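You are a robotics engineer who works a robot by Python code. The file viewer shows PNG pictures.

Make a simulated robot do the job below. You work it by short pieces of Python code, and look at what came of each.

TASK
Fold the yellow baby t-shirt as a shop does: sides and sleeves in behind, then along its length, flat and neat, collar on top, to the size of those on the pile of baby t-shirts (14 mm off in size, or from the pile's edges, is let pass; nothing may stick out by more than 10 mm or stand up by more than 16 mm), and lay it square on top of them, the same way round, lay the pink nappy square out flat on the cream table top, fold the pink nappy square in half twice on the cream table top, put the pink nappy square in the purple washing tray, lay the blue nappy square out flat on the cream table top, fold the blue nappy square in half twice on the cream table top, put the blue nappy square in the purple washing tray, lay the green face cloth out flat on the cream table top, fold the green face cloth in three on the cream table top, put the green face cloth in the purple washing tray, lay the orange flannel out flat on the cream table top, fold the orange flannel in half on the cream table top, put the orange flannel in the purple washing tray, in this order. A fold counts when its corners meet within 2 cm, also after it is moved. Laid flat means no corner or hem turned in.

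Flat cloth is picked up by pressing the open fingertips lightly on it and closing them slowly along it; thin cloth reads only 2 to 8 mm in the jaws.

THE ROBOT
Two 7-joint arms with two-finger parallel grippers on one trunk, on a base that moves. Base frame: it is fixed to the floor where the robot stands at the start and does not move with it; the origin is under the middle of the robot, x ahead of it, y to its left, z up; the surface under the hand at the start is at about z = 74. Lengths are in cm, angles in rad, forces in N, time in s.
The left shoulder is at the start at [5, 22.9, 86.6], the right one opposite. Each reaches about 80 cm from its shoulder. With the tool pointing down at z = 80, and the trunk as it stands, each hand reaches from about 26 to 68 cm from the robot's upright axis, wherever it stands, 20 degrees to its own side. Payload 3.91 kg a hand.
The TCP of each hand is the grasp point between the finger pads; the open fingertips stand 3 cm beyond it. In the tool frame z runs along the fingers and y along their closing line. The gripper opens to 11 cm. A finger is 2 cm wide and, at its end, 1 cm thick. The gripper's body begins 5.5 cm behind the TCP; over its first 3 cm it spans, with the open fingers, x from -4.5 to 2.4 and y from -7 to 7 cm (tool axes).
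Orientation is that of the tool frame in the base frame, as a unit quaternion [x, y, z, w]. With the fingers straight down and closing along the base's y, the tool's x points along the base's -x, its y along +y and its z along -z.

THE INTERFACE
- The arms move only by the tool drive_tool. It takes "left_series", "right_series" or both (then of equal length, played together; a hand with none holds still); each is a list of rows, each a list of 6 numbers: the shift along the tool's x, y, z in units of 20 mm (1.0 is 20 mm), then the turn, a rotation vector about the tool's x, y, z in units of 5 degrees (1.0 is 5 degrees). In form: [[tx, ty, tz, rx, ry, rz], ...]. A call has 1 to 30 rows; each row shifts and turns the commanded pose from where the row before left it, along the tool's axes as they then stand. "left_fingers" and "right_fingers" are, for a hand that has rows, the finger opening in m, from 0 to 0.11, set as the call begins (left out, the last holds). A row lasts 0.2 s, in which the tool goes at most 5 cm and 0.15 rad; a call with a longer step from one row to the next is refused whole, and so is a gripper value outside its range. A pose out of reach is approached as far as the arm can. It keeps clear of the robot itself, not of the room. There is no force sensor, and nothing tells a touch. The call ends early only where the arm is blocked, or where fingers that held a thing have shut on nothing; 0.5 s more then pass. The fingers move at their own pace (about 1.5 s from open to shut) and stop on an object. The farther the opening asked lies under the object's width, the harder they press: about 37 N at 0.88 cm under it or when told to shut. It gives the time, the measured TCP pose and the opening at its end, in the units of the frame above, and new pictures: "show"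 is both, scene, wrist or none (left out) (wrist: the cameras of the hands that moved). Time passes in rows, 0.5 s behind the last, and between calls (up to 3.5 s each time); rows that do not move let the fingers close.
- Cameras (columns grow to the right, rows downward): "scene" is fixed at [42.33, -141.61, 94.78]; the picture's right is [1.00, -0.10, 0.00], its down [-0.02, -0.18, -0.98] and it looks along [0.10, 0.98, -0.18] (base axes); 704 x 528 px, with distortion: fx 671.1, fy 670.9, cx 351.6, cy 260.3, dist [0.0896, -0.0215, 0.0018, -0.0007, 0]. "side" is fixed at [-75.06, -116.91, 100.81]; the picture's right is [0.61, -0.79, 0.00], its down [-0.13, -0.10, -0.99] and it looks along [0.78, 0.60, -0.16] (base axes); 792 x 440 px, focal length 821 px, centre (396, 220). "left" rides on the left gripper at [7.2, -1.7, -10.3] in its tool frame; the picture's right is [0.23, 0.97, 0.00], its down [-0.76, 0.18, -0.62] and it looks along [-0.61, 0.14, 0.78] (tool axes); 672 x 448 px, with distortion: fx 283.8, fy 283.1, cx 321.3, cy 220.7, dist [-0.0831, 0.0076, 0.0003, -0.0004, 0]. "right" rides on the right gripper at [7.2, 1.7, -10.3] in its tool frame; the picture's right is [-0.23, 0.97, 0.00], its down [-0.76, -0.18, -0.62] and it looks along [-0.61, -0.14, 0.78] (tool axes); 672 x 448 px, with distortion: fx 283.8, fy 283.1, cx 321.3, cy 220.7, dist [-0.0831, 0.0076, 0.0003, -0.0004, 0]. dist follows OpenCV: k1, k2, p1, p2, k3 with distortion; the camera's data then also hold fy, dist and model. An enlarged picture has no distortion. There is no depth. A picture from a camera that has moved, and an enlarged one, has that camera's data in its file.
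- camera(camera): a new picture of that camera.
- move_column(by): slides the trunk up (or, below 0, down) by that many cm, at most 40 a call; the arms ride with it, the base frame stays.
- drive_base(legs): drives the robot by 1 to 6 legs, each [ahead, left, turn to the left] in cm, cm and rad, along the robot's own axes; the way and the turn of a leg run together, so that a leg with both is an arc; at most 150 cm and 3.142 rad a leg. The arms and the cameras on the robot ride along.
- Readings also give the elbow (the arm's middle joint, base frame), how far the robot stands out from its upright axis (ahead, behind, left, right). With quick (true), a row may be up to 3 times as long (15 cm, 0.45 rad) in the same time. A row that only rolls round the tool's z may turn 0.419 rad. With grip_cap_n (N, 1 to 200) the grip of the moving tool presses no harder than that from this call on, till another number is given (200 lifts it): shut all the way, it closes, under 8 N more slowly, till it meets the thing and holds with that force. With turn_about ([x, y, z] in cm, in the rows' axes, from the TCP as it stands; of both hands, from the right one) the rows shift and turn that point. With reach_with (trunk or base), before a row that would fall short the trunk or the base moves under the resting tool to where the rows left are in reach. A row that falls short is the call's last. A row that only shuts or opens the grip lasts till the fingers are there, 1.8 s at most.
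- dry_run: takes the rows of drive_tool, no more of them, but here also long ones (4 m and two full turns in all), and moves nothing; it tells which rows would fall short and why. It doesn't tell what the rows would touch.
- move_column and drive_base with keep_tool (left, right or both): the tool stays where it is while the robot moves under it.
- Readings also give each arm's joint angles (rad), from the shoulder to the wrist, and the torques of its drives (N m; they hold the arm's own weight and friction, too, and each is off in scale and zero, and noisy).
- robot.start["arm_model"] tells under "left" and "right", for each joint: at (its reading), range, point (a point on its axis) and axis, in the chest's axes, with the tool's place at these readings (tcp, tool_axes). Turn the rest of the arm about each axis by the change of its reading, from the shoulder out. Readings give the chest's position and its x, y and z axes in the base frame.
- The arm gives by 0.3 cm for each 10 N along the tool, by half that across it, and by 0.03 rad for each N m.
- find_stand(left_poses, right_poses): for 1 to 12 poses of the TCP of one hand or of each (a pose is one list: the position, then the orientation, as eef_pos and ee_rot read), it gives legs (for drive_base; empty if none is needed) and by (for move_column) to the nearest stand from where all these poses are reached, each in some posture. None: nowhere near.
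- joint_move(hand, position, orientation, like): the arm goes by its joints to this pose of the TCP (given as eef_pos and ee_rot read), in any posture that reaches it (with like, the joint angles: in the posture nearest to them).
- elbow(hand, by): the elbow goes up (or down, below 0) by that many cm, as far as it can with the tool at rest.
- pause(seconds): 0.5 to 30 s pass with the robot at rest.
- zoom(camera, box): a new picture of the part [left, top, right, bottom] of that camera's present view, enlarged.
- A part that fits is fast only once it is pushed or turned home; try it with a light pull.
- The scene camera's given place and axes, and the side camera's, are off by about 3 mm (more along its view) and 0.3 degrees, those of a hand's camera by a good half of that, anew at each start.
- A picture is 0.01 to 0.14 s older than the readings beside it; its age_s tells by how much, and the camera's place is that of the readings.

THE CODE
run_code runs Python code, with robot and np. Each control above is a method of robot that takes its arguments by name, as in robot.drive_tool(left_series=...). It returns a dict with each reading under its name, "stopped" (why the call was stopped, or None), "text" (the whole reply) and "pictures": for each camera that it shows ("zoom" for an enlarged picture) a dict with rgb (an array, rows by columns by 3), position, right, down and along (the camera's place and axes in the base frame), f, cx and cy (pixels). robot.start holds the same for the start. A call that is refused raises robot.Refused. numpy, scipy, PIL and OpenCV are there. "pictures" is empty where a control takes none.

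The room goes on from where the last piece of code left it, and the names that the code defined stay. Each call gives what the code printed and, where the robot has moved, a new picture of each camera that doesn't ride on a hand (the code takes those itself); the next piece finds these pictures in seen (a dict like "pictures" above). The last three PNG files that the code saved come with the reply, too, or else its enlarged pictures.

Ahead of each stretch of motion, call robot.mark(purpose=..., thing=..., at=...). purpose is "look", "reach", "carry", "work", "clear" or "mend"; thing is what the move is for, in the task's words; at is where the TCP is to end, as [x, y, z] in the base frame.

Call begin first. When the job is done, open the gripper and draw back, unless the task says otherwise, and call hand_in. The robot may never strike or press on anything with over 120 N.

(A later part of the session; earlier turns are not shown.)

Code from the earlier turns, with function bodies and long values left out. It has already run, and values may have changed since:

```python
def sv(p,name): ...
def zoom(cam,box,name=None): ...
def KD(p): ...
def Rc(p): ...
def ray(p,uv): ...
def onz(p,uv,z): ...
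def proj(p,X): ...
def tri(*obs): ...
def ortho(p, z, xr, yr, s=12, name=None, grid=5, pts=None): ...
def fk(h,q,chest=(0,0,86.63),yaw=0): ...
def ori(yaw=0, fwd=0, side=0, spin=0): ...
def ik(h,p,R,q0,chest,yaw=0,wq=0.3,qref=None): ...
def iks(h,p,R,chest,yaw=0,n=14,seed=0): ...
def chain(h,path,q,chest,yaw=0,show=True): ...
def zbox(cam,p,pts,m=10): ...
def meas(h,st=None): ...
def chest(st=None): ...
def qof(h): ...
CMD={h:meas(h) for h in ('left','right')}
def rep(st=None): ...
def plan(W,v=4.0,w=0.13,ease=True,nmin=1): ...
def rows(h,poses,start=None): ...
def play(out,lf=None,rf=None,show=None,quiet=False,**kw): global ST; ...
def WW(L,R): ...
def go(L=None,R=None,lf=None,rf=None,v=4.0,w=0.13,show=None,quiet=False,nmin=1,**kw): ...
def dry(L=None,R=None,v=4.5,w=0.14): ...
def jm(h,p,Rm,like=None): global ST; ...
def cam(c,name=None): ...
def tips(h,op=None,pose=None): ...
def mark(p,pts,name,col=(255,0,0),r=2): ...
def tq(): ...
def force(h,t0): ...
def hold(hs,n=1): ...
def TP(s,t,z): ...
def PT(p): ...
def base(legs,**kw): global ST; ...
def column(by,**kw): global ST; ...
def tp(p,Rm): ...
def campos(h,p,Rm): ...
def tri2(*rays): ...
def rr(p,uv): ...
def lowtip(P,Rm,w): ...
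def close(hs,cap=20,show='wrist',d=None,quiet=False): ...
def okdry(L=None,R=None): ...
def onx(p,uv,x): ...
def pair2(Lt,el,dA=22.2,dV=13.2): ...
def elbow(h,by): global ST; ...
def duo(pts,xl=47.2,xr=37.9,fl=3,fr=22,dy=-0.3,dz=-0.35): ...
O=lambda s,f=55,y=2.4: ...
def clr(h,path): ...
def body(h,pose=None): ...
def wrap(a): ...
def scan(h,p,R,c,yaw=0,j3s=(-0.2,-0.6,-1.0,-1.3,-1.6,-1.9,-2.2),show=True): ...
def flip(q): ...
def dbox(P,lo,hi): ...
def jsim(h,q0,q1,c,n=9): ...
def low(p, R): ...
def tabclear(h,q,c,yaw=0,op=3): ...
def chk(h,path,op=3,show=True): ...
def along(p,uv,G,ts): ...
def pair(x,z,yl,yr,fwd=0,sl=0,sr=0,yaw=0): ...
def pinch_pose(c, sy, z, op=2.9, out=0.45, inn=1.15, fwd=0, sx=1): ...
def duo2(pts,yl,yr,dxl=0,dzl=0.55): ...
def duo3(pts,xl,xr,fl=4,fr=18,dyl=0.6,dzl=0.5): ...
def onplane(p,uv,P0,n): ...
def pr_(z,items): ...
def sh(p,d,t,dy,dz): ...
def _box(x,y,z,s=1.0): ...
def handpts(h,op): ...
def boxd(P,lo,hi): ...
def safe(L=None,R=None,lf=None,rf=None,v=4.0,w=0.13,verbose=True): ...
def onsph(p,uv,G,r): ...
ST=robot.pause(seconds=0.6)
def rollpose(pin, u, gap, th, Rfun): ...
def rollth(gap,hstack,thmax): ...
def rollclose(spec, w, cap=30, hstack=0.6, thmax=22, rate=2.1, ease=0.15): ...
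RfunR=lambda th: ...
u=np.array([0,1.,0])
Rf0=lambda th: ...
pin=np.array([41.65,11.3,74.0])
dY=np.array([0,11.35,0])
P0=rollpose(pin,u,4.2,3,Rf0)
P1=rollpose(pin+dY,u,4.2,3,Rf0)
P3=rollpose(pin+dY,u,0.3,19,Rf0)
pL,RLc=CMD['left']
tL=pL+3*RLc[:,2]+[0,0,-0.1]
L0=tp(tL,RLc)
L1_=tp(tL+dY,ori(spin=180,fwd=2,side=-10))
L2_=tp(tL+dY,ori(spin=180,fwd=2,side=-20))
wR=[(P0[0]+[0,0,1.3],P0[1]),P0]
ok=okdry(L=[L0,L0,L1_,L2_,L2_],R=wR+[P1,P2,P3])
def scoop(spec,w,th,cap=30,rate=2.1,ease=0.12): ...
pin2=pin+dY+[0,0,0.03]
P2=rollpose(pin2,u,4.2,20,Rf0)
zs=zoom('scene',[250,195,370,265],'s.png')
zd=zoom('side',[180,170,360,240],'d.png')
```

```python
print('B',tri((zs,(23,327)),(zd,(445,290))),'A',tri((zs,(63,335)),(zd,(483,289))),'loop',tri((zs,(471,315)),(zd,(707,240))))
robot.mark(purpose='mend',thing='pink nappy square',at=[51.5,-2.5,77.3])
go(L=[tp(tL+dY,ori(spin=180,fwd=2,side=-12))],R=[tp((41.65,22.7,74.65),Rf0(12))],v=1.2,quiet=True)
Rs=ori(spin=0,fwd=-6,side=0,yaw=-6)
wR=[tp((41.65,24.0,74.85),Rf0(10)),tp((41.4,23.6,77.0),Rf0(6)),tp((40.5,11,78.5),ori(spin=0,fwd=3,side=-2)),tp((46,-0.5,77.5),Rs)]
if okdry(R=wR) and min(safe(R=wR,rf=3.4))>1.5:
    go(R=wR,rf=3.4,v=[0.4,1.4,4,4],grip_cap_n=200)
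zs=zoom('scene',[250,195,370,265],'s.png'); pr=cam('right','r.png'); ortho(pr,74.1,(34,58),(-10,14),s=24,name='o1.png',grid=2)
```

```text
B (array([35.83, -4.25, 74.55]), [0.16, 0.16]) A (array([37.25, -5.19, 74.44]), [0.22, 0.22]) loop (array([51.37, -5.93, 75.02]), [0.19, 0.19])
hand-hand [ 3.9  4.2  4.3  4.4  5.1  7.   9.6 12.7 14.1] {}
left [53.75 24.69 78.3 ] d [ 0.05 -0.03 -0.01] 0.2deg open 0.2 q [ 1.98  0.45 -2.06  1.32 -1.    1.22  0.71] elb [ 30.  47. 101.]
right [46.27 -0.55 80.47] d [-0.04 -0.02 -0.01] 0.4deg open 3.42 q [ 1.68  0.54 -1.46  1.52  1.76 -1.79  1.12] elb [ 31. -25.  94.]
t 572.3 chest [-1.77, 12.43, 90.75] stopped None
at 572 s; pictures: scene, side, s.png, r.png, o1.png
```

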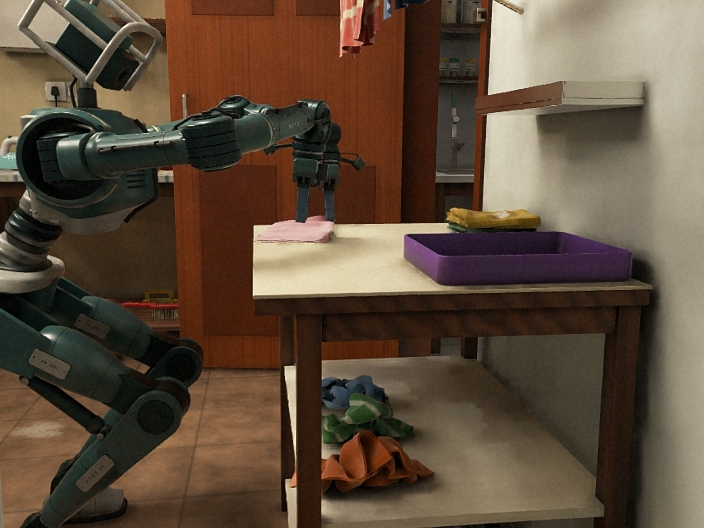

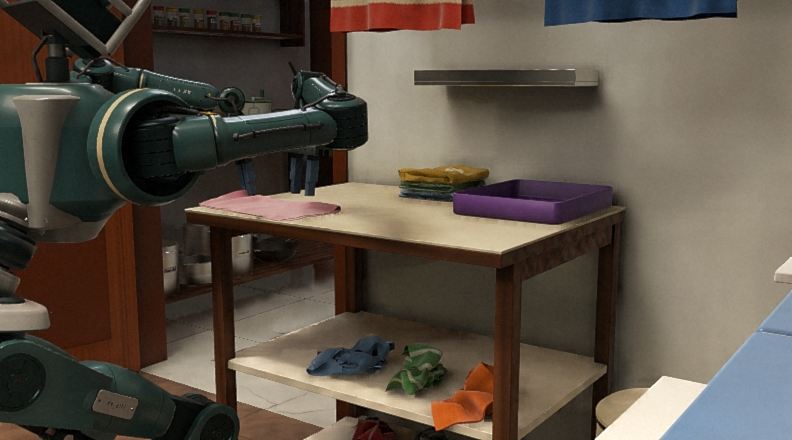

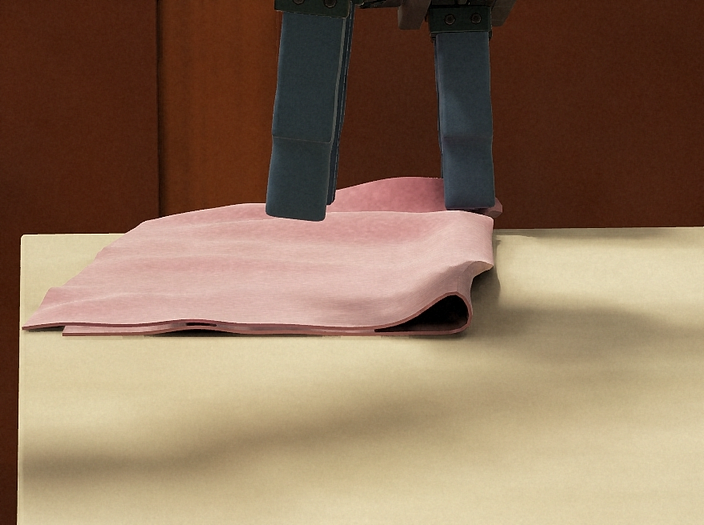

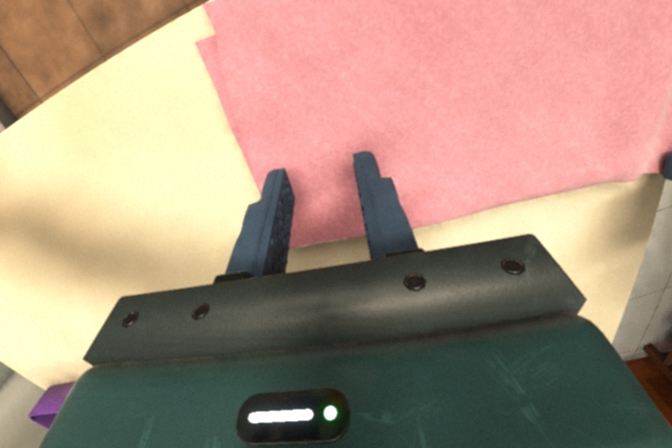

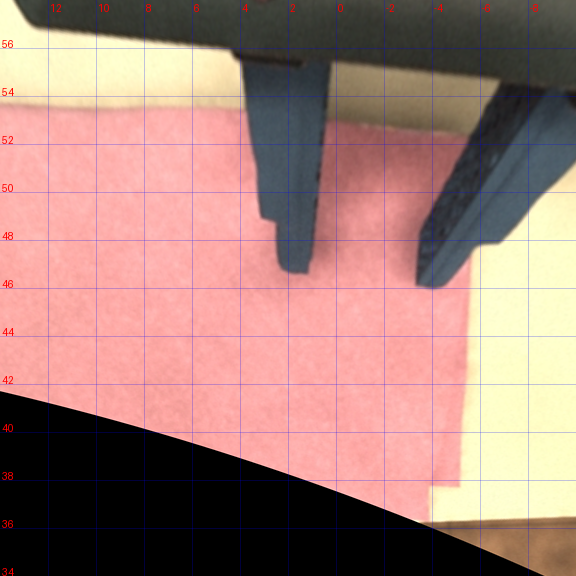

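```python
go(R=[tp((48.6,0.3,75.2),Rs),tp((49.0,0.2,74.17),Rs)],v=[1.6,0.8],quiet=True)
go(R=[tp((50.7,-1.0,74.17),Rs)],v=0.5)
zs=zoom('scene',[250,195,370,265],'s.png'); zd=zoom('side',[250,190,360,235],'d.png'); pr=cam('right','r.png')
```

```text
left [53.74 24.69 78.28] d [ 0.04 -0.03 -0.03] 0.2deg open 0.2 q [ 1.98  0.45 -2.06  1.32 -1.    1.22  0.71] elb [ 30.  47. 101.]
right [51.   -1.05 77.13] d [-0.01 -0.02 -0.02] 0.3deg open 3.42 q [ 1.62  0.46 -1.48  1.31  1.67 -1.75  0.97] elb [ 32. -22.  92.]
t 575.1 chest [-1.77, 12.42, 90.75] stopped None
at 575 s; pictures: scene, side, s.png, d.png, r.png
```

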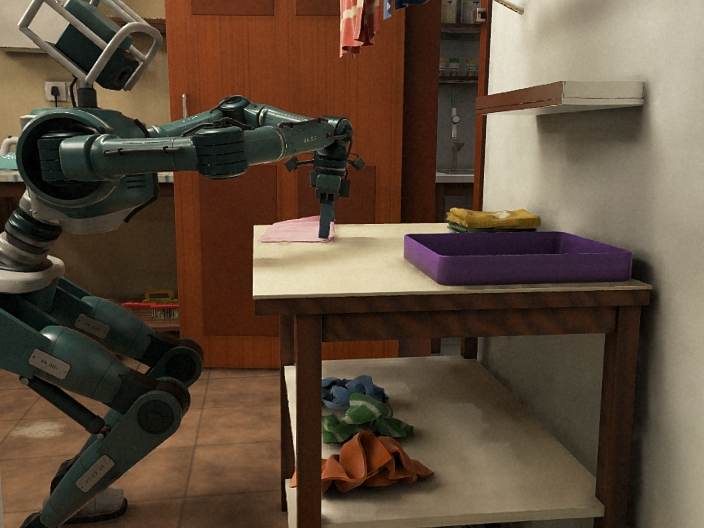

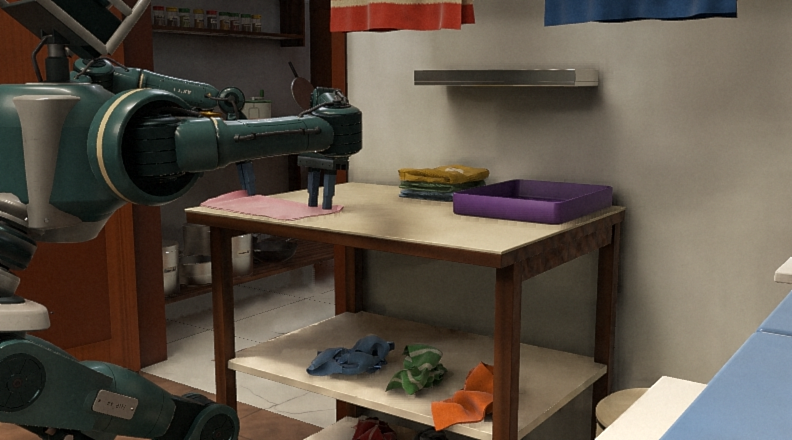

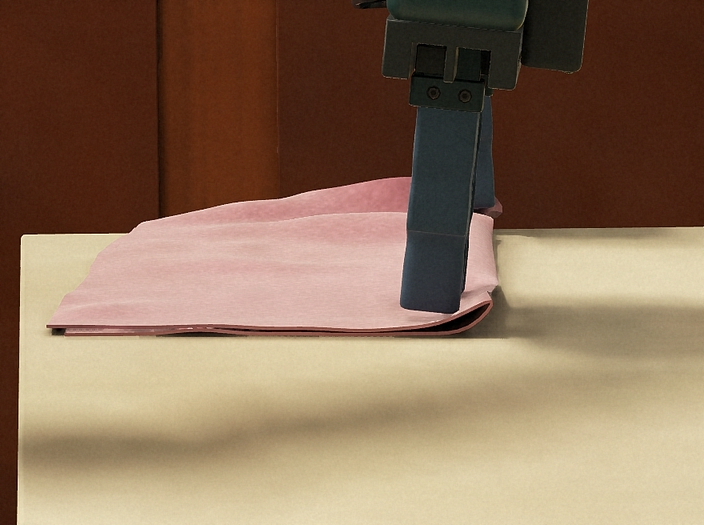

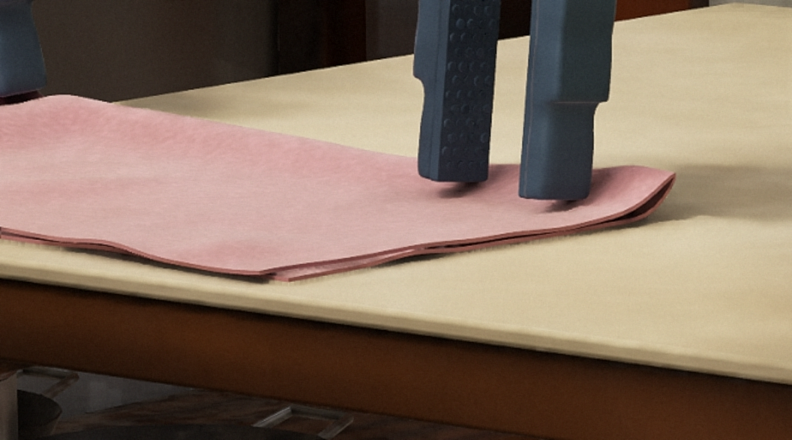

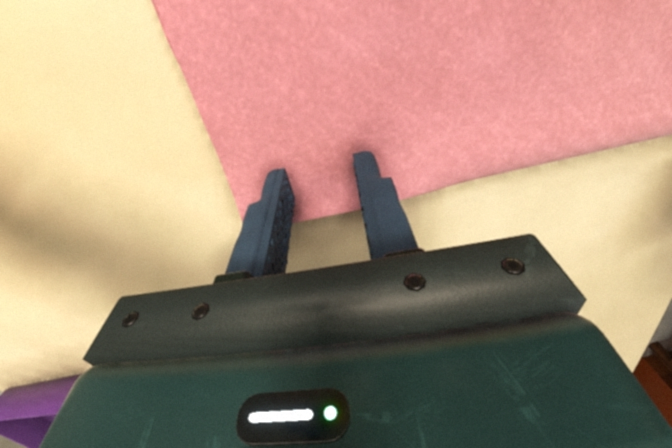

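```python
print('B',tri((zs,(46,326)),(zd,(268,272))),'A',tri((zs,(64,335)),(zd,(288,280))))
go(R=[tp((51.1,-1.2,74.08),Rs),tp((51.4,-1.2,73.88),Rs),tp((53.4,-1.1,73.88),Rs)],v=[0.45,0.3,0.7],quiet=True)
wR=[tp((53.2,-1.0,76.3),Rs),tp((46,4,78.5),ori(spin=0,fwd=0,side=-1)),tp((41,14,78.5),ori(spin=0,fwd=5,side=-3)),tp((41.4,24.0,77.0),Rf0(10))]
if okdry(R=wR) and min(safe(R=wR,v=[1.5,4,4,4]))>1.5:
    robot.mark(purpose='reach',thing='pink nappy square',at=[41.3,24.8,77])
    go(R=wR,rf=4.0,v=[1.5,4,4,4])
zs=zoom('scene',[250,195,370,265],'s.png'); zd=zoom('side',[250,190,360,235],'d.png'); pr=cam('right'); zr=zoom('right',[230,80,430,220],'r.png')
```

```text
B (array([36.66, -5.08, 74.72]), [0.19, 0.19]) A (array([37.28, -5.21, 74.43]), [0.2, 0.2])
hand-hand [14.4 14.3 13.5 11.3  8.6  5.8  4.1  4.2  4.2  4.2  4.1] {}
left [53.75 24.67 78.3 ] d [ 0.05 -0.05 -0.01] 0.2deg open 0.2 q [ 1.98  0.45 -2.06  1.32 -1.    1.22  0.71] elb [ 30.  47. 101.]
right [40.96 24.54 79.94] d [-0.07  0.02  0.01] 0.2deg open 4.0 q [ 1.78 -0.23 -1.56  1.19  1.62 -1.77  1.4 ] elb [32. -2. 97.]
t 579.7 chest [-1.76, 12.43, 90.77] stopped None
at 580 s; pictures: scene, side, s.png, d.png, r.png
```

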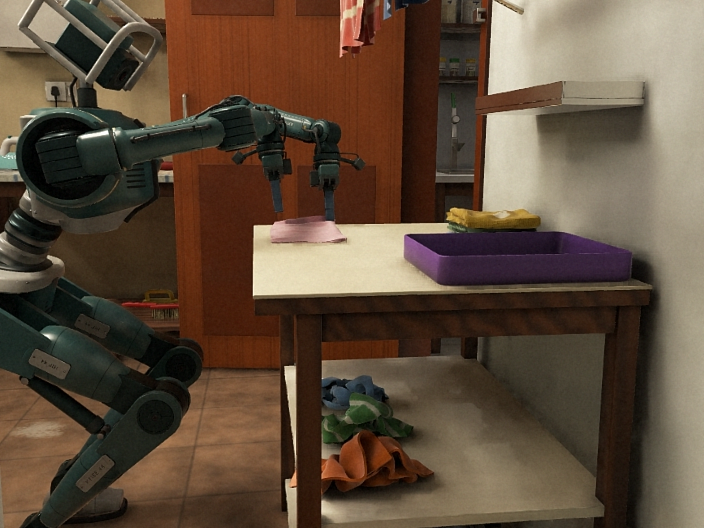

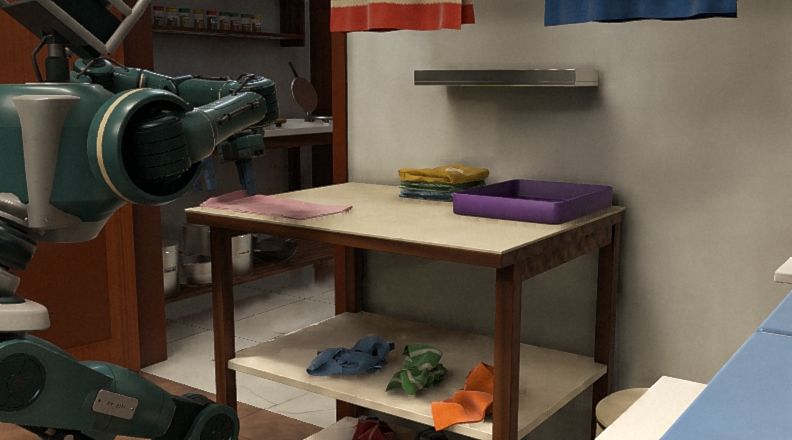

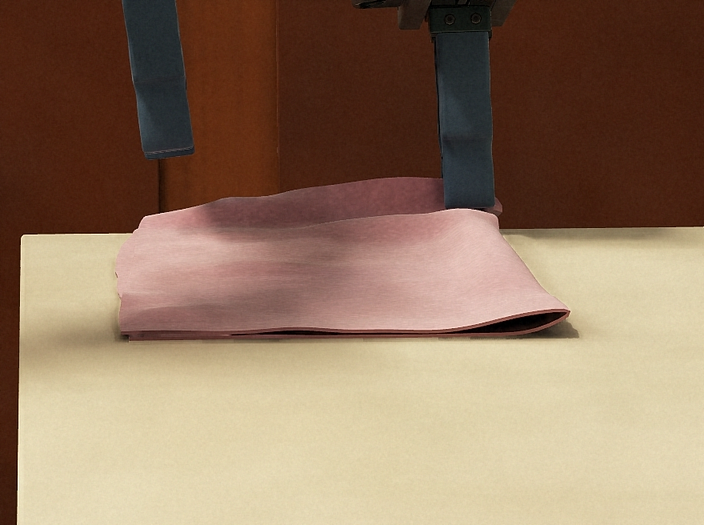

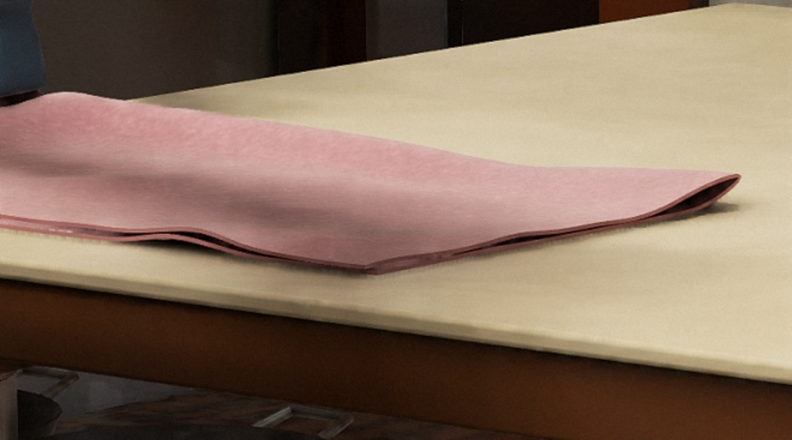

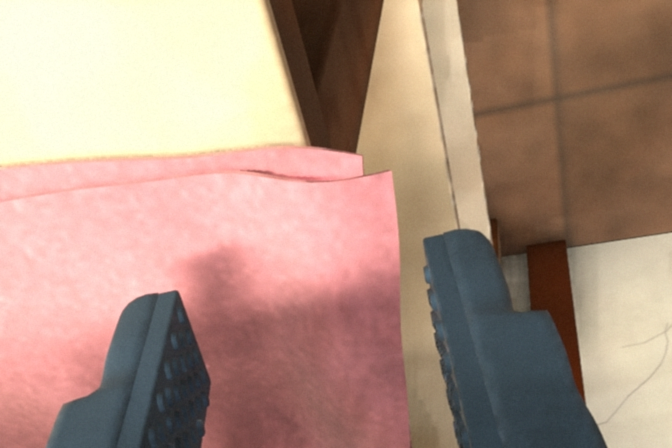

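```python
D0=onz(zr,(362,157),73.9); C0=onz(zr,(392,170),74.2); E0=onz(zr,(305,145),73.72); print(D0,C0,E0)
print('B',tri((zs,(120,331)),(zd,(366,266))),'A',tri((zs,(128,338)),(zd,(374,273))),'loop',tri((zs,(570,311)),(zd,(740,175))))
def scoop(spec,w,th,cap=30,rate=2.1,ease=0.12,thend=8):
    n=int(np.ceil(((w-0.2)/rate-0.15)/0.2)); out={}
    for h,(pin,u,Rfun) in spec.items():
        out[h]=[rollpose(np.array(pin)+[0,0,ease*max(0,1-g/1.5)],u,g,np.interp(g,[0.3,1.9],[thend,th]),Rfun) for g in [max(0.3,w-rate*(0.2*i+0.12)) for i in range(1,n+1)]]
    play(out,lf=0 if 'left' in spec else None,rf=0 if 'right' in spec else None,grip_cap_n=cap)
pin=np.array([C0[0]+0.95,D0[1]-2.3,74.02]); sl=E0[1]-0.75-pin[1]; print(pin,sl)
sl=max(sl,0); dS=np.array([0,sl,0]); tL2=tL+dY
P0=rollpose(pin,u,4.0,5,Rf0); P2=rollpose(pin+dS,u,4.0,20,Rf0)
wL=[tp(tL2,ori(spin=180,fwd=2,side=-12))]*2+[tp(tL2+dS,ori(spin=180,fwd=2,side=-20))]
wR=[(P0[0]+[0,0,1.2],P0[1]),P0,P2]
if okdry(L=wL,R=wR):
    go(L=wL[:2],R=wR[:2],v=[1.3,0.7],quiet=True)
    go(L=wL[2:],R=wR[2:],w=0.09,nmin=3,quiet=True)
    scoop({'right':(pin+dS,u,Rf0)},4.0,20)
zr=zoom('right',[230,80,430,220],'r.png'); zs=zoom('scene',[250,195,370,265],'s.png')
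```

```text
[40.40754232 24.73331317 73.9       ] [40.5869339  25.29135491 74.2       ] [40.09908014 23.68010427 73.72      ]
B (array([39.23, -6.24, 74.68]), [0.18, 0.18]) A (array([39.5 , -6.27, 74.44]), [0.19, 0.19]) loop (array([54.8 , -6.3 , 75.25]), [0.27, 0.27])
[41.5369339  22.43331317 74.02      ] 0.49679109291046686
left [53.73 25.58 78.19] d [ 0.03 -0.04 -0.  ] 0.2deg open 0.2 q [ 1.94  0.54 -2.01  1.34 -0.95  1.18  0.64] elb [ 29.  50. 100.]
right [41.05 23.64 77.43] d [-0.12  0.15  0.39] 0.3deg open 0.36 q [ 1.73 -0.17 -1.58  1.28  1.58 -1.7   1.43] elb [33. -3. 96.]
t 584.2 chest [-1.8, 12.44, 90.8] stopped None
at 584 s; pictures: scene, side, r.png, s.png
```

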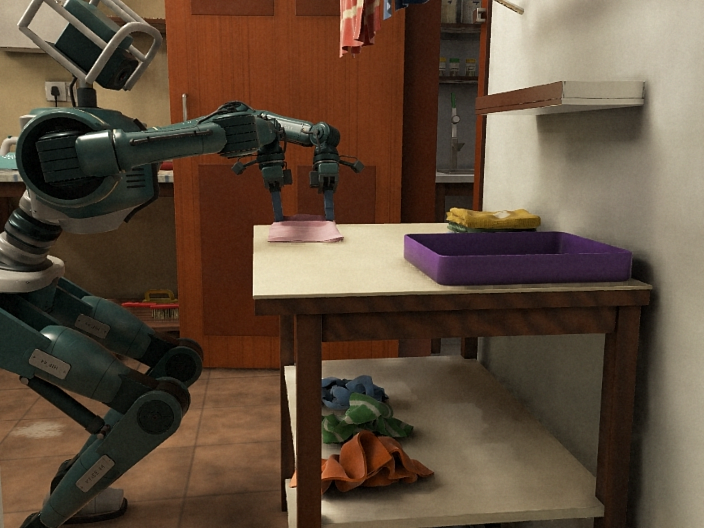

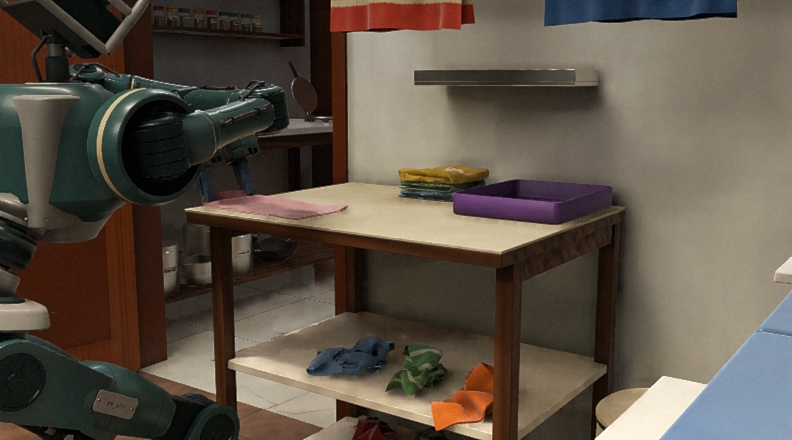

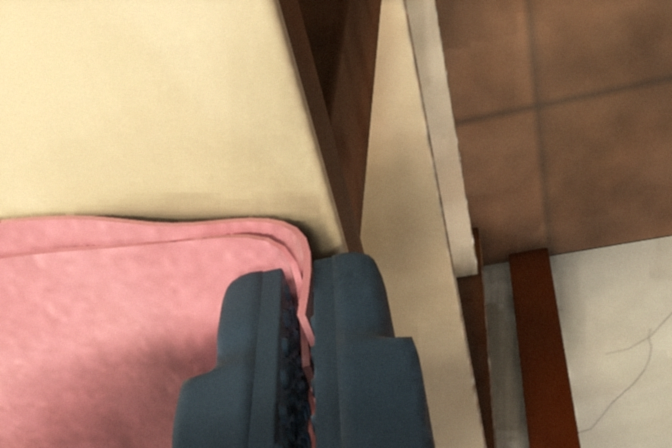

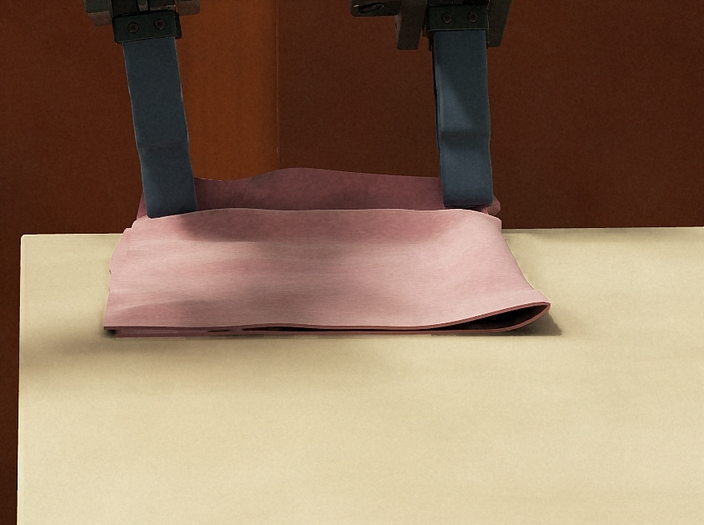

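```python
tR=CMD['right'][0]+3*CMD['right'][1][:,2]; tLl=CMD['left'][0]+3*CMD['left'][1][:,2]; print(tR,tLl)
def d3(pts,y0R,y0L,xR,xL):
    wL=[tp((xL,y0L+dy,z+0.6),ori(spin=180,fwd=2,side=s)) for dy,z,s in pts]; wR=[tp((xR,y0R+dy,z),ori(spin=0,fwd=7,side=s)) for dy,z,s in pts]
    return wL,wR
wL,wR=d3([(-1.8,76.3,-9),(-5.5,79.9,0),(-10.3,82.0,10)],tR[1],tLl[1]-0.4,tR[0],tLl[0])
robot.mark(purpose='work',thing='pink nappy square',at=[41,-4.8,77.8])
if okdry(L=wL,R=wR) and min(safe(L=wL,R=wR))>1.5:
    go(L=wL,R=wR,v=[1.4,2.2,2.2],w=0.1,quiet=True)
    base([[0,-11.5,0]])
    wL,wR=d3([(-23.8,80.0,20),(-25.3,77.5,28)],tR[1],tLl[1]-0.4,tR[0]-0.4,tLl[0]-0.3)
    if okdry(L=wL,R=wR) and min(safe(L=wL,R=wR))>1.5: go(L=wL,R=wR,v=1.6,w=0.1)
pl=cam('left','l.png'); pr=cam('right','r.png'); zs=zoom('scene',[250,195,370,265],'s.png')
```

```text
[41.5369339  23.07864448 74.09512403] [53.80065132 24.59560715 75.37564432]
hand-hand [4.1 4.  4.  4.  4.  4.1] {'washing1': np.float64(5.3)}
[-1.7, 1.21, 0.008] [65.0, 30.0, 30.0, 38.0]
left [53.72  2.26 85.57] d [0. 0. 0.] 0.0deg open 0.17 q [ 2.05 -0.1  -2.07  0.83 -1.01  1.63  0.79] elb [ 31.  19. 104.]
right [41.13  1.14 84.92] d [0. 0. 0.] 0.0deg open 0.28 q [ 1.73  0.36 -1.36  1.74  1.68 -1.61  1.42] elb [ 33. -31.  96.]
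t 588.0 chest [-1.71, 1.14, 90.84] stopped None
left hand would fall short: row 4 (row 4: joint 2 at its end (1 is at the shoulder); short by 1.1 cm and 0.035 rad; no clear posture reaches the last pose from here; it does with the base 0.0 cm ahead and -10.0 to the left; it does with the tool turned by [-0.524, 0.017, -0.017] rad about the base axes; with reach_with the robot looks for a place from which the rows are in reach)
at 588 s; pictures: scene, side, l.png, r.png, s.png
```

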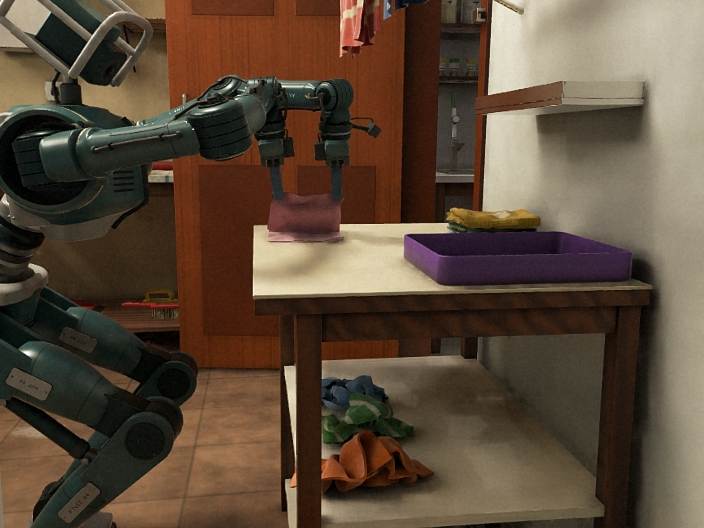

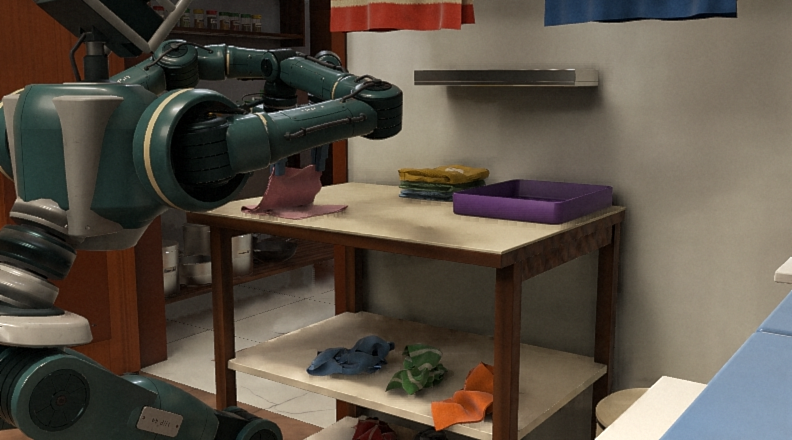

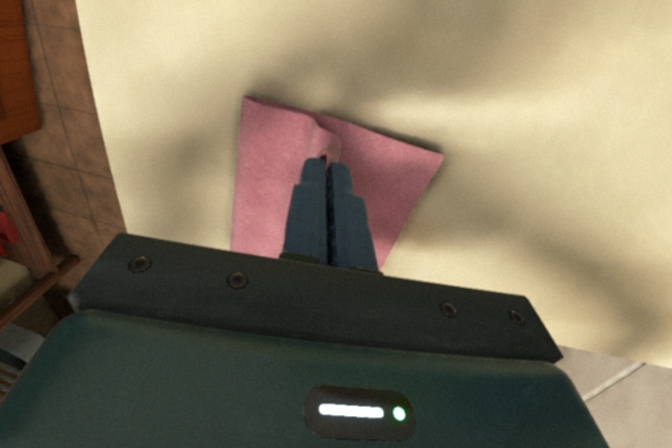

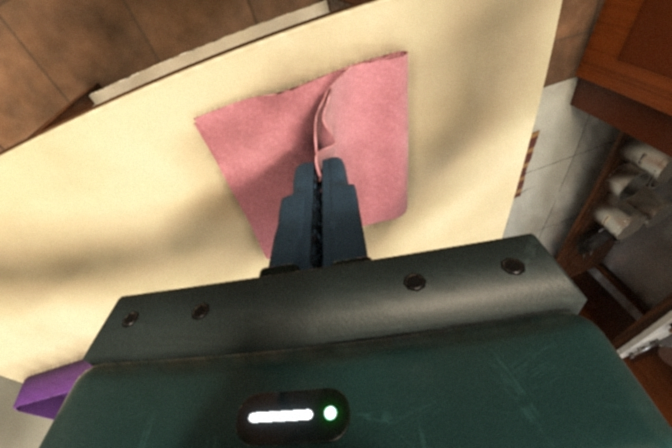

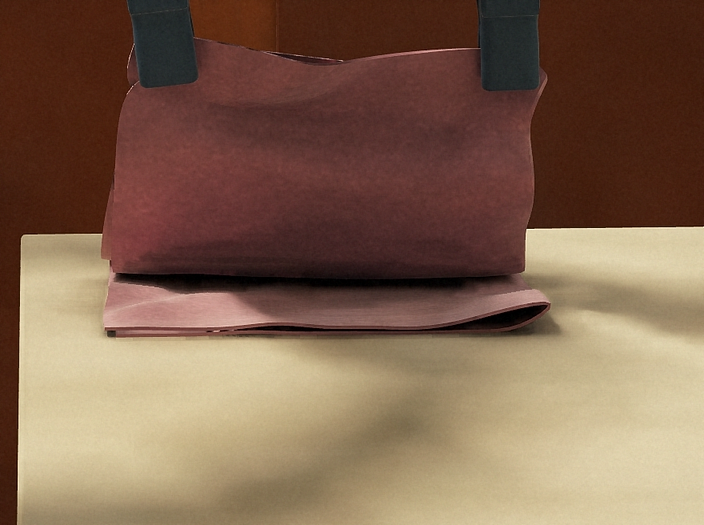

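```python
zr=zoom('right',[170,30,430,200],'r.png')
A0=onz(pr,(194,118),74.0); F0=onz(pr,(407,52),75.0); T0=onz(pl,(443,155),75.5); F1=onz(pl,(244,96),75.7); print(A0,F0,T0,F1)
base([[0,-9,-0.008]],keep_tool='both')
wL,wR=d3([(-23.6,80.0,20),(-25.2,77.4,28)],tR[1],tLl[1]-0.4,tR[0]-0.6,tLl[0]-0.5)
if okdry(L=wL,R=wR) and min(safe(L=wL,R=wR))>1.5: go(L=wL,R=wR,v=1.6,w=0.1)
pl=cam('left','l.png'); pr=cam('right','r.png'); zs=zoom('scene',[250,195,370,265],'s.png')
```

```text
[39.28801372 -5.35969789 74.        ] [38.95336195  9.81414286 75.        ] [54.64914601 -4.92218032 75.5       ] [54.80471001 10.21041002 75.7       ]
[-1.55, -7.61, -0.001] [65.0, 30.0, 34.0, 30.0]
left [53.72  2.79 85.61] d [0. 0. 0.] 0.0deg open 0.17 q [ 2.11  0.18 -2.1   1.12 -1.06  1.57  0.77] elb [ 30.  19. 106.]
right [41.13  1.6  84.9 ] d [0. 0. 0.] 0.0deg open 0.28 q [ 1.75  0.07 -1.38  1.5   1.63 -1.6   1.46] elb [ 34. -31.  97.]
t 590.8 chest [-1.7, -7.49, 90.82] stopped None
hand-hand [4.1 4.1 4.1 4.1] {'washing1': np.float64(2.5)}
left [53.12 -2.43 80.67] d [-0.08 -0.02  0.02] 0.0deg open 0.17 q [ 2.   -0.14 -2.2   0.93 -1.15  1.7   0.84] elb [ 32.  10. 103.]
right [40.55 -3.53 80.06] d [-0.02 -0.01  0.03] 0.1deg open 0.28 q [ 1.52  0.41 -1.32  1.86  1.52 -1.31  1.47] elb [ 32. -41.  90.]
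t 592.5 chest [-1.7, -7.49, 90.83] stopped None
at 592 s; pictures: scene, side, l.png, r.png, s.png
```

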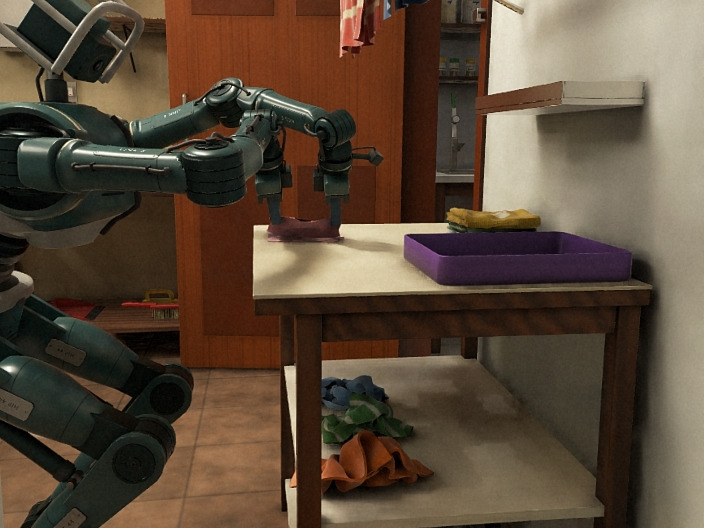

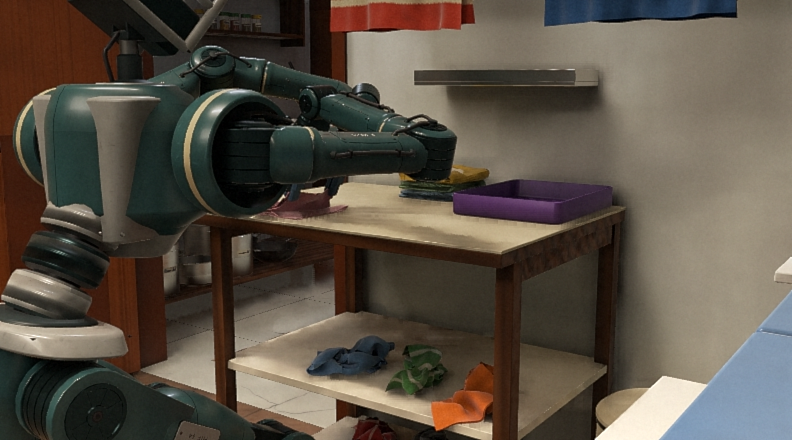

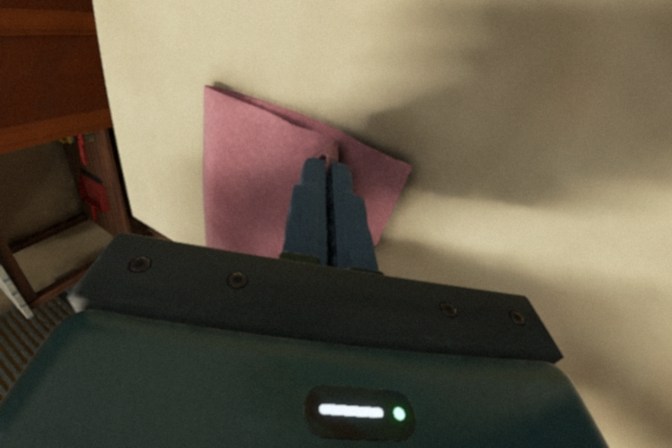

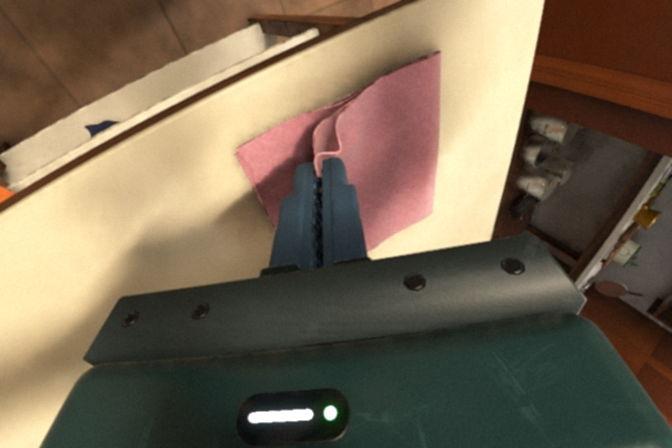

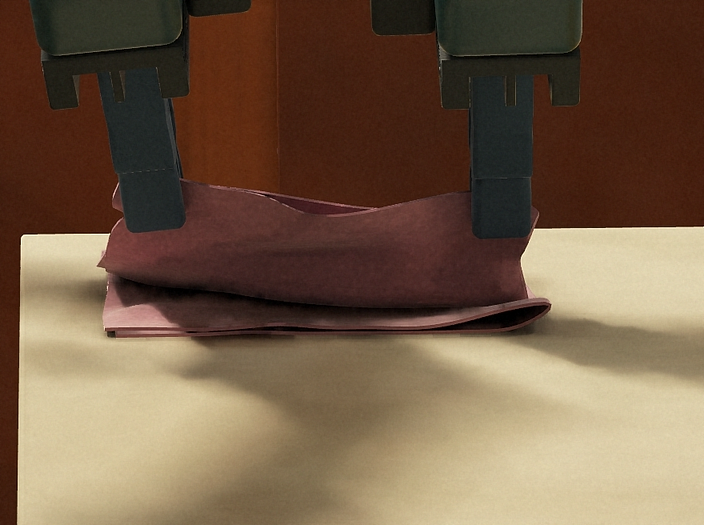

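```python
A0=onz(pr,(236,152),74.0); F0=onz(pr,(440,50),75.0); T0=onz(pl,(412,165),75.5); F1=onz(pl,(205,86),75.7); print(A0,F0,T0,F1)
RfL=ori(spin=180,fwd=2,side=30); RfR=ori(spin=0,fwd=7,side=30)
fR=np.array([A0[0]+1.2,A0[1]+2.0,75.45]); fL=np.array([T0[0]-1.35,T0[1]+2.0,76.3]); print(fR,fL)
w2L=[tp(fL+[0,-0.5,0.5],RfL),tp(fL+[0,-1.8,1.0],RfL),tp(fL+[0,-2.0,3.6],ori(spin=180,fwd=2,side=20))]
w2R=[tp(fR+[0,-0.5,0.5],RfR),tp(fR+[0,-1.8,1.0],RfR),tp(fR+[0,-2.0,3.6],ori(spin=0,fwd=7,side=20))]
if okdry(L=[tp(fL,RfL)]+w2L,R=[tp(fR,RfR)]+w2R):
    go(L=[tp(fL,RfL)],R=[tp(fR,RfR)],v=1.0,w=0.06)
    robot.mark(purpose='clear',thing='pink nappy square',at=list(w2R[-1][0]))
    go(L=w2L,R=w2R,lf=2.0,rf=2.0,v=[0.3,0.7,1.6],w=0.08,grip_cap_n=200)
pl=cam('left'); pr=cam('right'); zl=zoom('left',[160,40,430,220],'l.png'); zr=zoom('right',[200,20,470,200],'r.png'); zs=zoom('scene',[250,195,370,265],'s.png')
```

```text
[39.37196356 -5.49858906 74.        ] [38.43924868  8.72829677 75.        ] [54.73107463 -4.9944464  75.5       ] [54.57150983  9.73813499 75.7       ]
[40.57196356 -3.49858906 75.45      ] [53.38107463 -2.9944464  76.3       ]
left [53.21 -4.46 78.86] d [-0.07  0.03 -0.04] 0.5deg open 0.17 q [ 1.92 -0.21 -2.17  0.83 -1.22  1.74  0.85] elb [ 32.   7. 100.]
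right [40.22 -4.96 78.09] d [0.01 0.03 0.06] 0.4deg open 0.28 q [ 1.46  0.48 -1.32  1.91  1.5  -1.26  1.45] elb [ 32. -43.  88.]
t 593.7 chest [-1.7, -7.5, 90.83] stopped None
left [53.26 -6.1  82.74] d [-0.02 -0.08  0.02] 0.2deg open 1.99 q [ 1.98 -0.16 -2.07  0.83 -1.15  1.71  0.83] elb [ 31.   9. 102.]
right [40.22 -6.61 81.91] d [ 0.01 -0.09  0.06] 0.2deg open 1.96 q [ 1.61  0.43 -1.33  1.86  1.6  -1.44  1.46] elb [ 32. -42.  92.]
t 596.0 chest [-1.7, -7.51, 90.81] stopped None
at 596 s; pictures: scene, side, l.png, r.png, s.png
```

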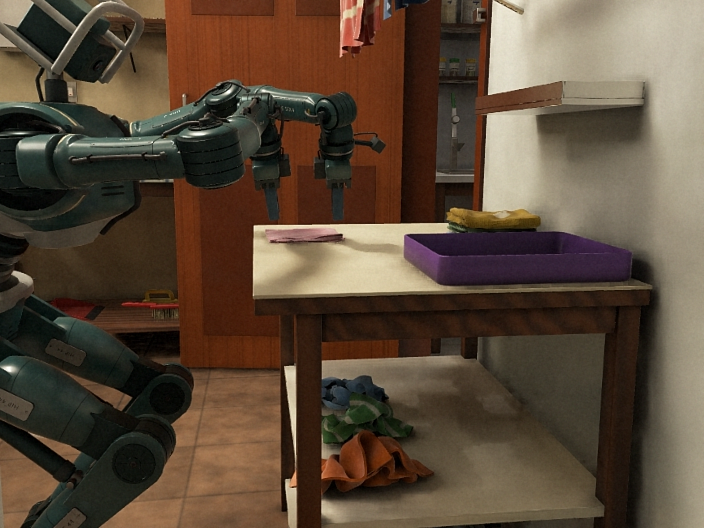

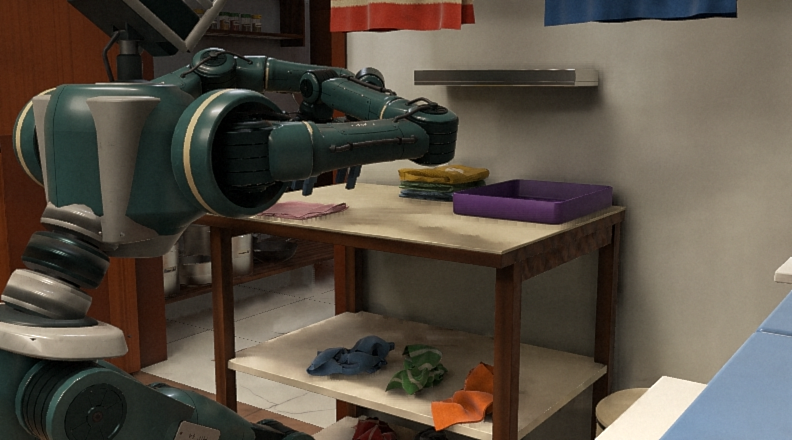

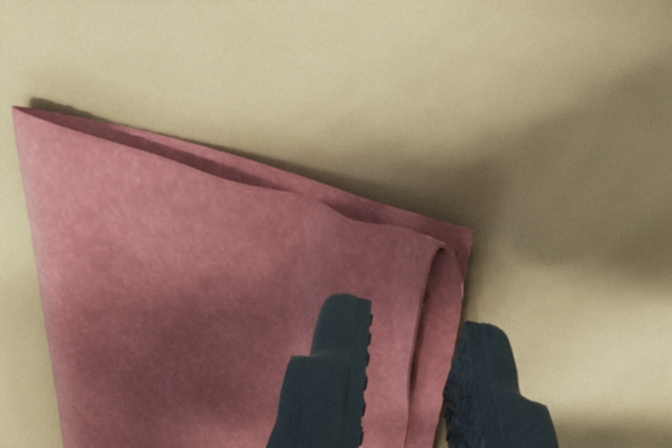

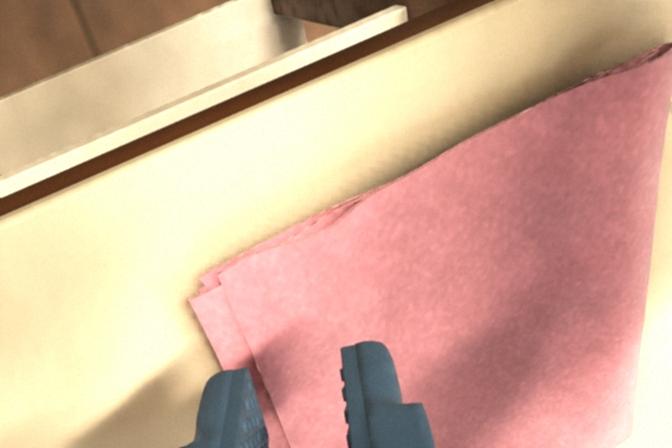

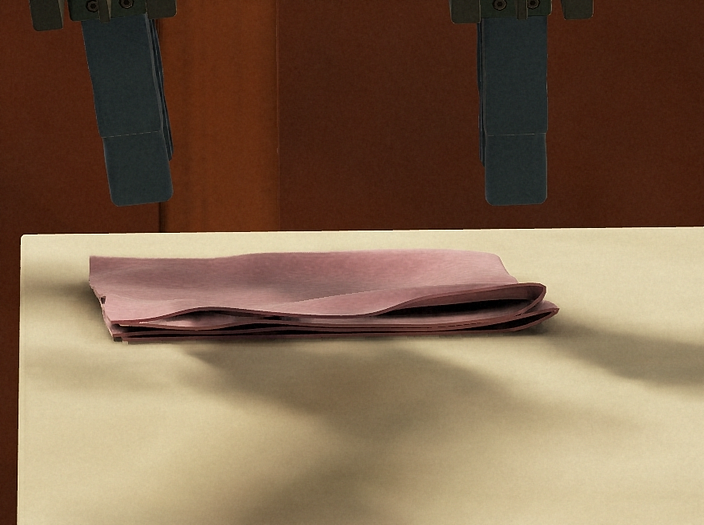

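```python
pr_(zr,[('A',(198,280),73.9),('B',(219,266),74.1),('C',(187,299),74.4),('D',(216,275),74.6),('loop',(672,45),74.8),('edge1',(0,197),73.7),('edge2',(405,10),73.7)])
RfR=lambda th: ori(spin=90,fwd=th,side=5); RfL=lambda th: ori(spin=270,fwd=th,side=-5)
wR=[tp((39.5,-6.5,80),ori(spin=40,fwd=8,side=16)),tp((40.3,-5.0,78.5),ori(spin=75,fwd=6,side=9)),tp((40.3,-4.4,77.3),RfR(5))]
wL=[tp((52,4,81.5),ori(spin=215,fwd=2,side=5)),tp((45.5,9,80.5),ori(spin=250,fwd=3,side=-5)),tp((39.8,7.6,78.0),RfL(5))]
clr('left',wL); clr('right',wR); s=safe(L=wL,R=wR,lf=4,rf=4,v=3.5)
if okdry(L=wL,R=wR) and min(s)>2:
    robot.mark(purpose='reach',thing='pink nappy square',at=list(wR[-1][0]))
    go(L=wL,R=wR,lf=4,rf=4,v=3.5)
    pl=cam('left'); pr=cam('right'); zl=zoom('left',[220,70,440,230],'l.png'); zr=zoom('right',[220,70,440,230],'r.png')
```

```text
A [39.65 -6.48 73.9 ]
B [39.42 -5.83 74.1 ]
C [39.8  -6.99 74.4 ]
D [39.39 -6.06 74.6 ]
loop [38.14  7.96 74.8 ]
edge1 [ 36.09 -10.16  73.7 ]
edge2 [35.39  0.62 73.7 ]
[ 2.06  0.32 -1.96  1.28 -1.15  1.55  1.46] elb [ 30.  23. 104.] wrist [ 51.2   2.1 103.4] cam [56.5  8.3 95.4]
[ 2.08  0.71 -1.88  1.72 -1.19  1.45  2.17] elb [ 25.  34. 102.] wrist [ 44.3  10.9 102.4] cam [45.7 17.5 93.1]
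[ 2.18  0.76 -1.99  2.01 -1.21  1.3   2.7 ] elb [ 23.  35. 104.] wrist [37.9  9.5 99.8] cam [36.9 15.9 90.4]
[ 1.78  0.44 -1.47  1.89  1.7  -1.4   0.79] elb [ 31. -42.  97.] wrist [ 36.4 -12.5 100.9] cam [ 31.1 -13.1  90.9]
[ 1.86  0.31 -1.61  1.75  1.77 -1.41  0.15] elb [ 32. -38.  99.] wrist [ 38.   -8.4 100.1] cam [ 35.4 -13.4  90.2]
[ 1.9   0.23 -1.68  1.69  1.81 -1.4  -0.13] elb [ 32. -36. 101.] wrist [38.4 -6.3 99.1] cam [ 37.4 -12.7  89.7]
hand-hand [4.8 5.5 6.2 7.  7.8 8.5 9.  9.2 9.1 8.8 8.3 7.6 6.5 5.3 4.5] {'washing1': np.float64(3.4)}
left [39.48  7.92 80.93] d [-0.06  0.06 -0.05] 0.3deg open 3.98 q [ 2.38  0.68 -2.25  2.01 -1.08  1.13  2.62] elb [ 22.  33. 108.]
right [40.07 -4.65 80.29] d [0.03 0.01 0.01] 0.3deg open 3.98 q [ 1.66  0.23 -1.41  1.7   1.6  -1.64 -0.1 ] elb [ 34. -36.  94.]
t 599.4 chest [-1.7, -7.5, 90.81] stopped None
at 599 s; pictures: scene, side, l.png, r.png
```

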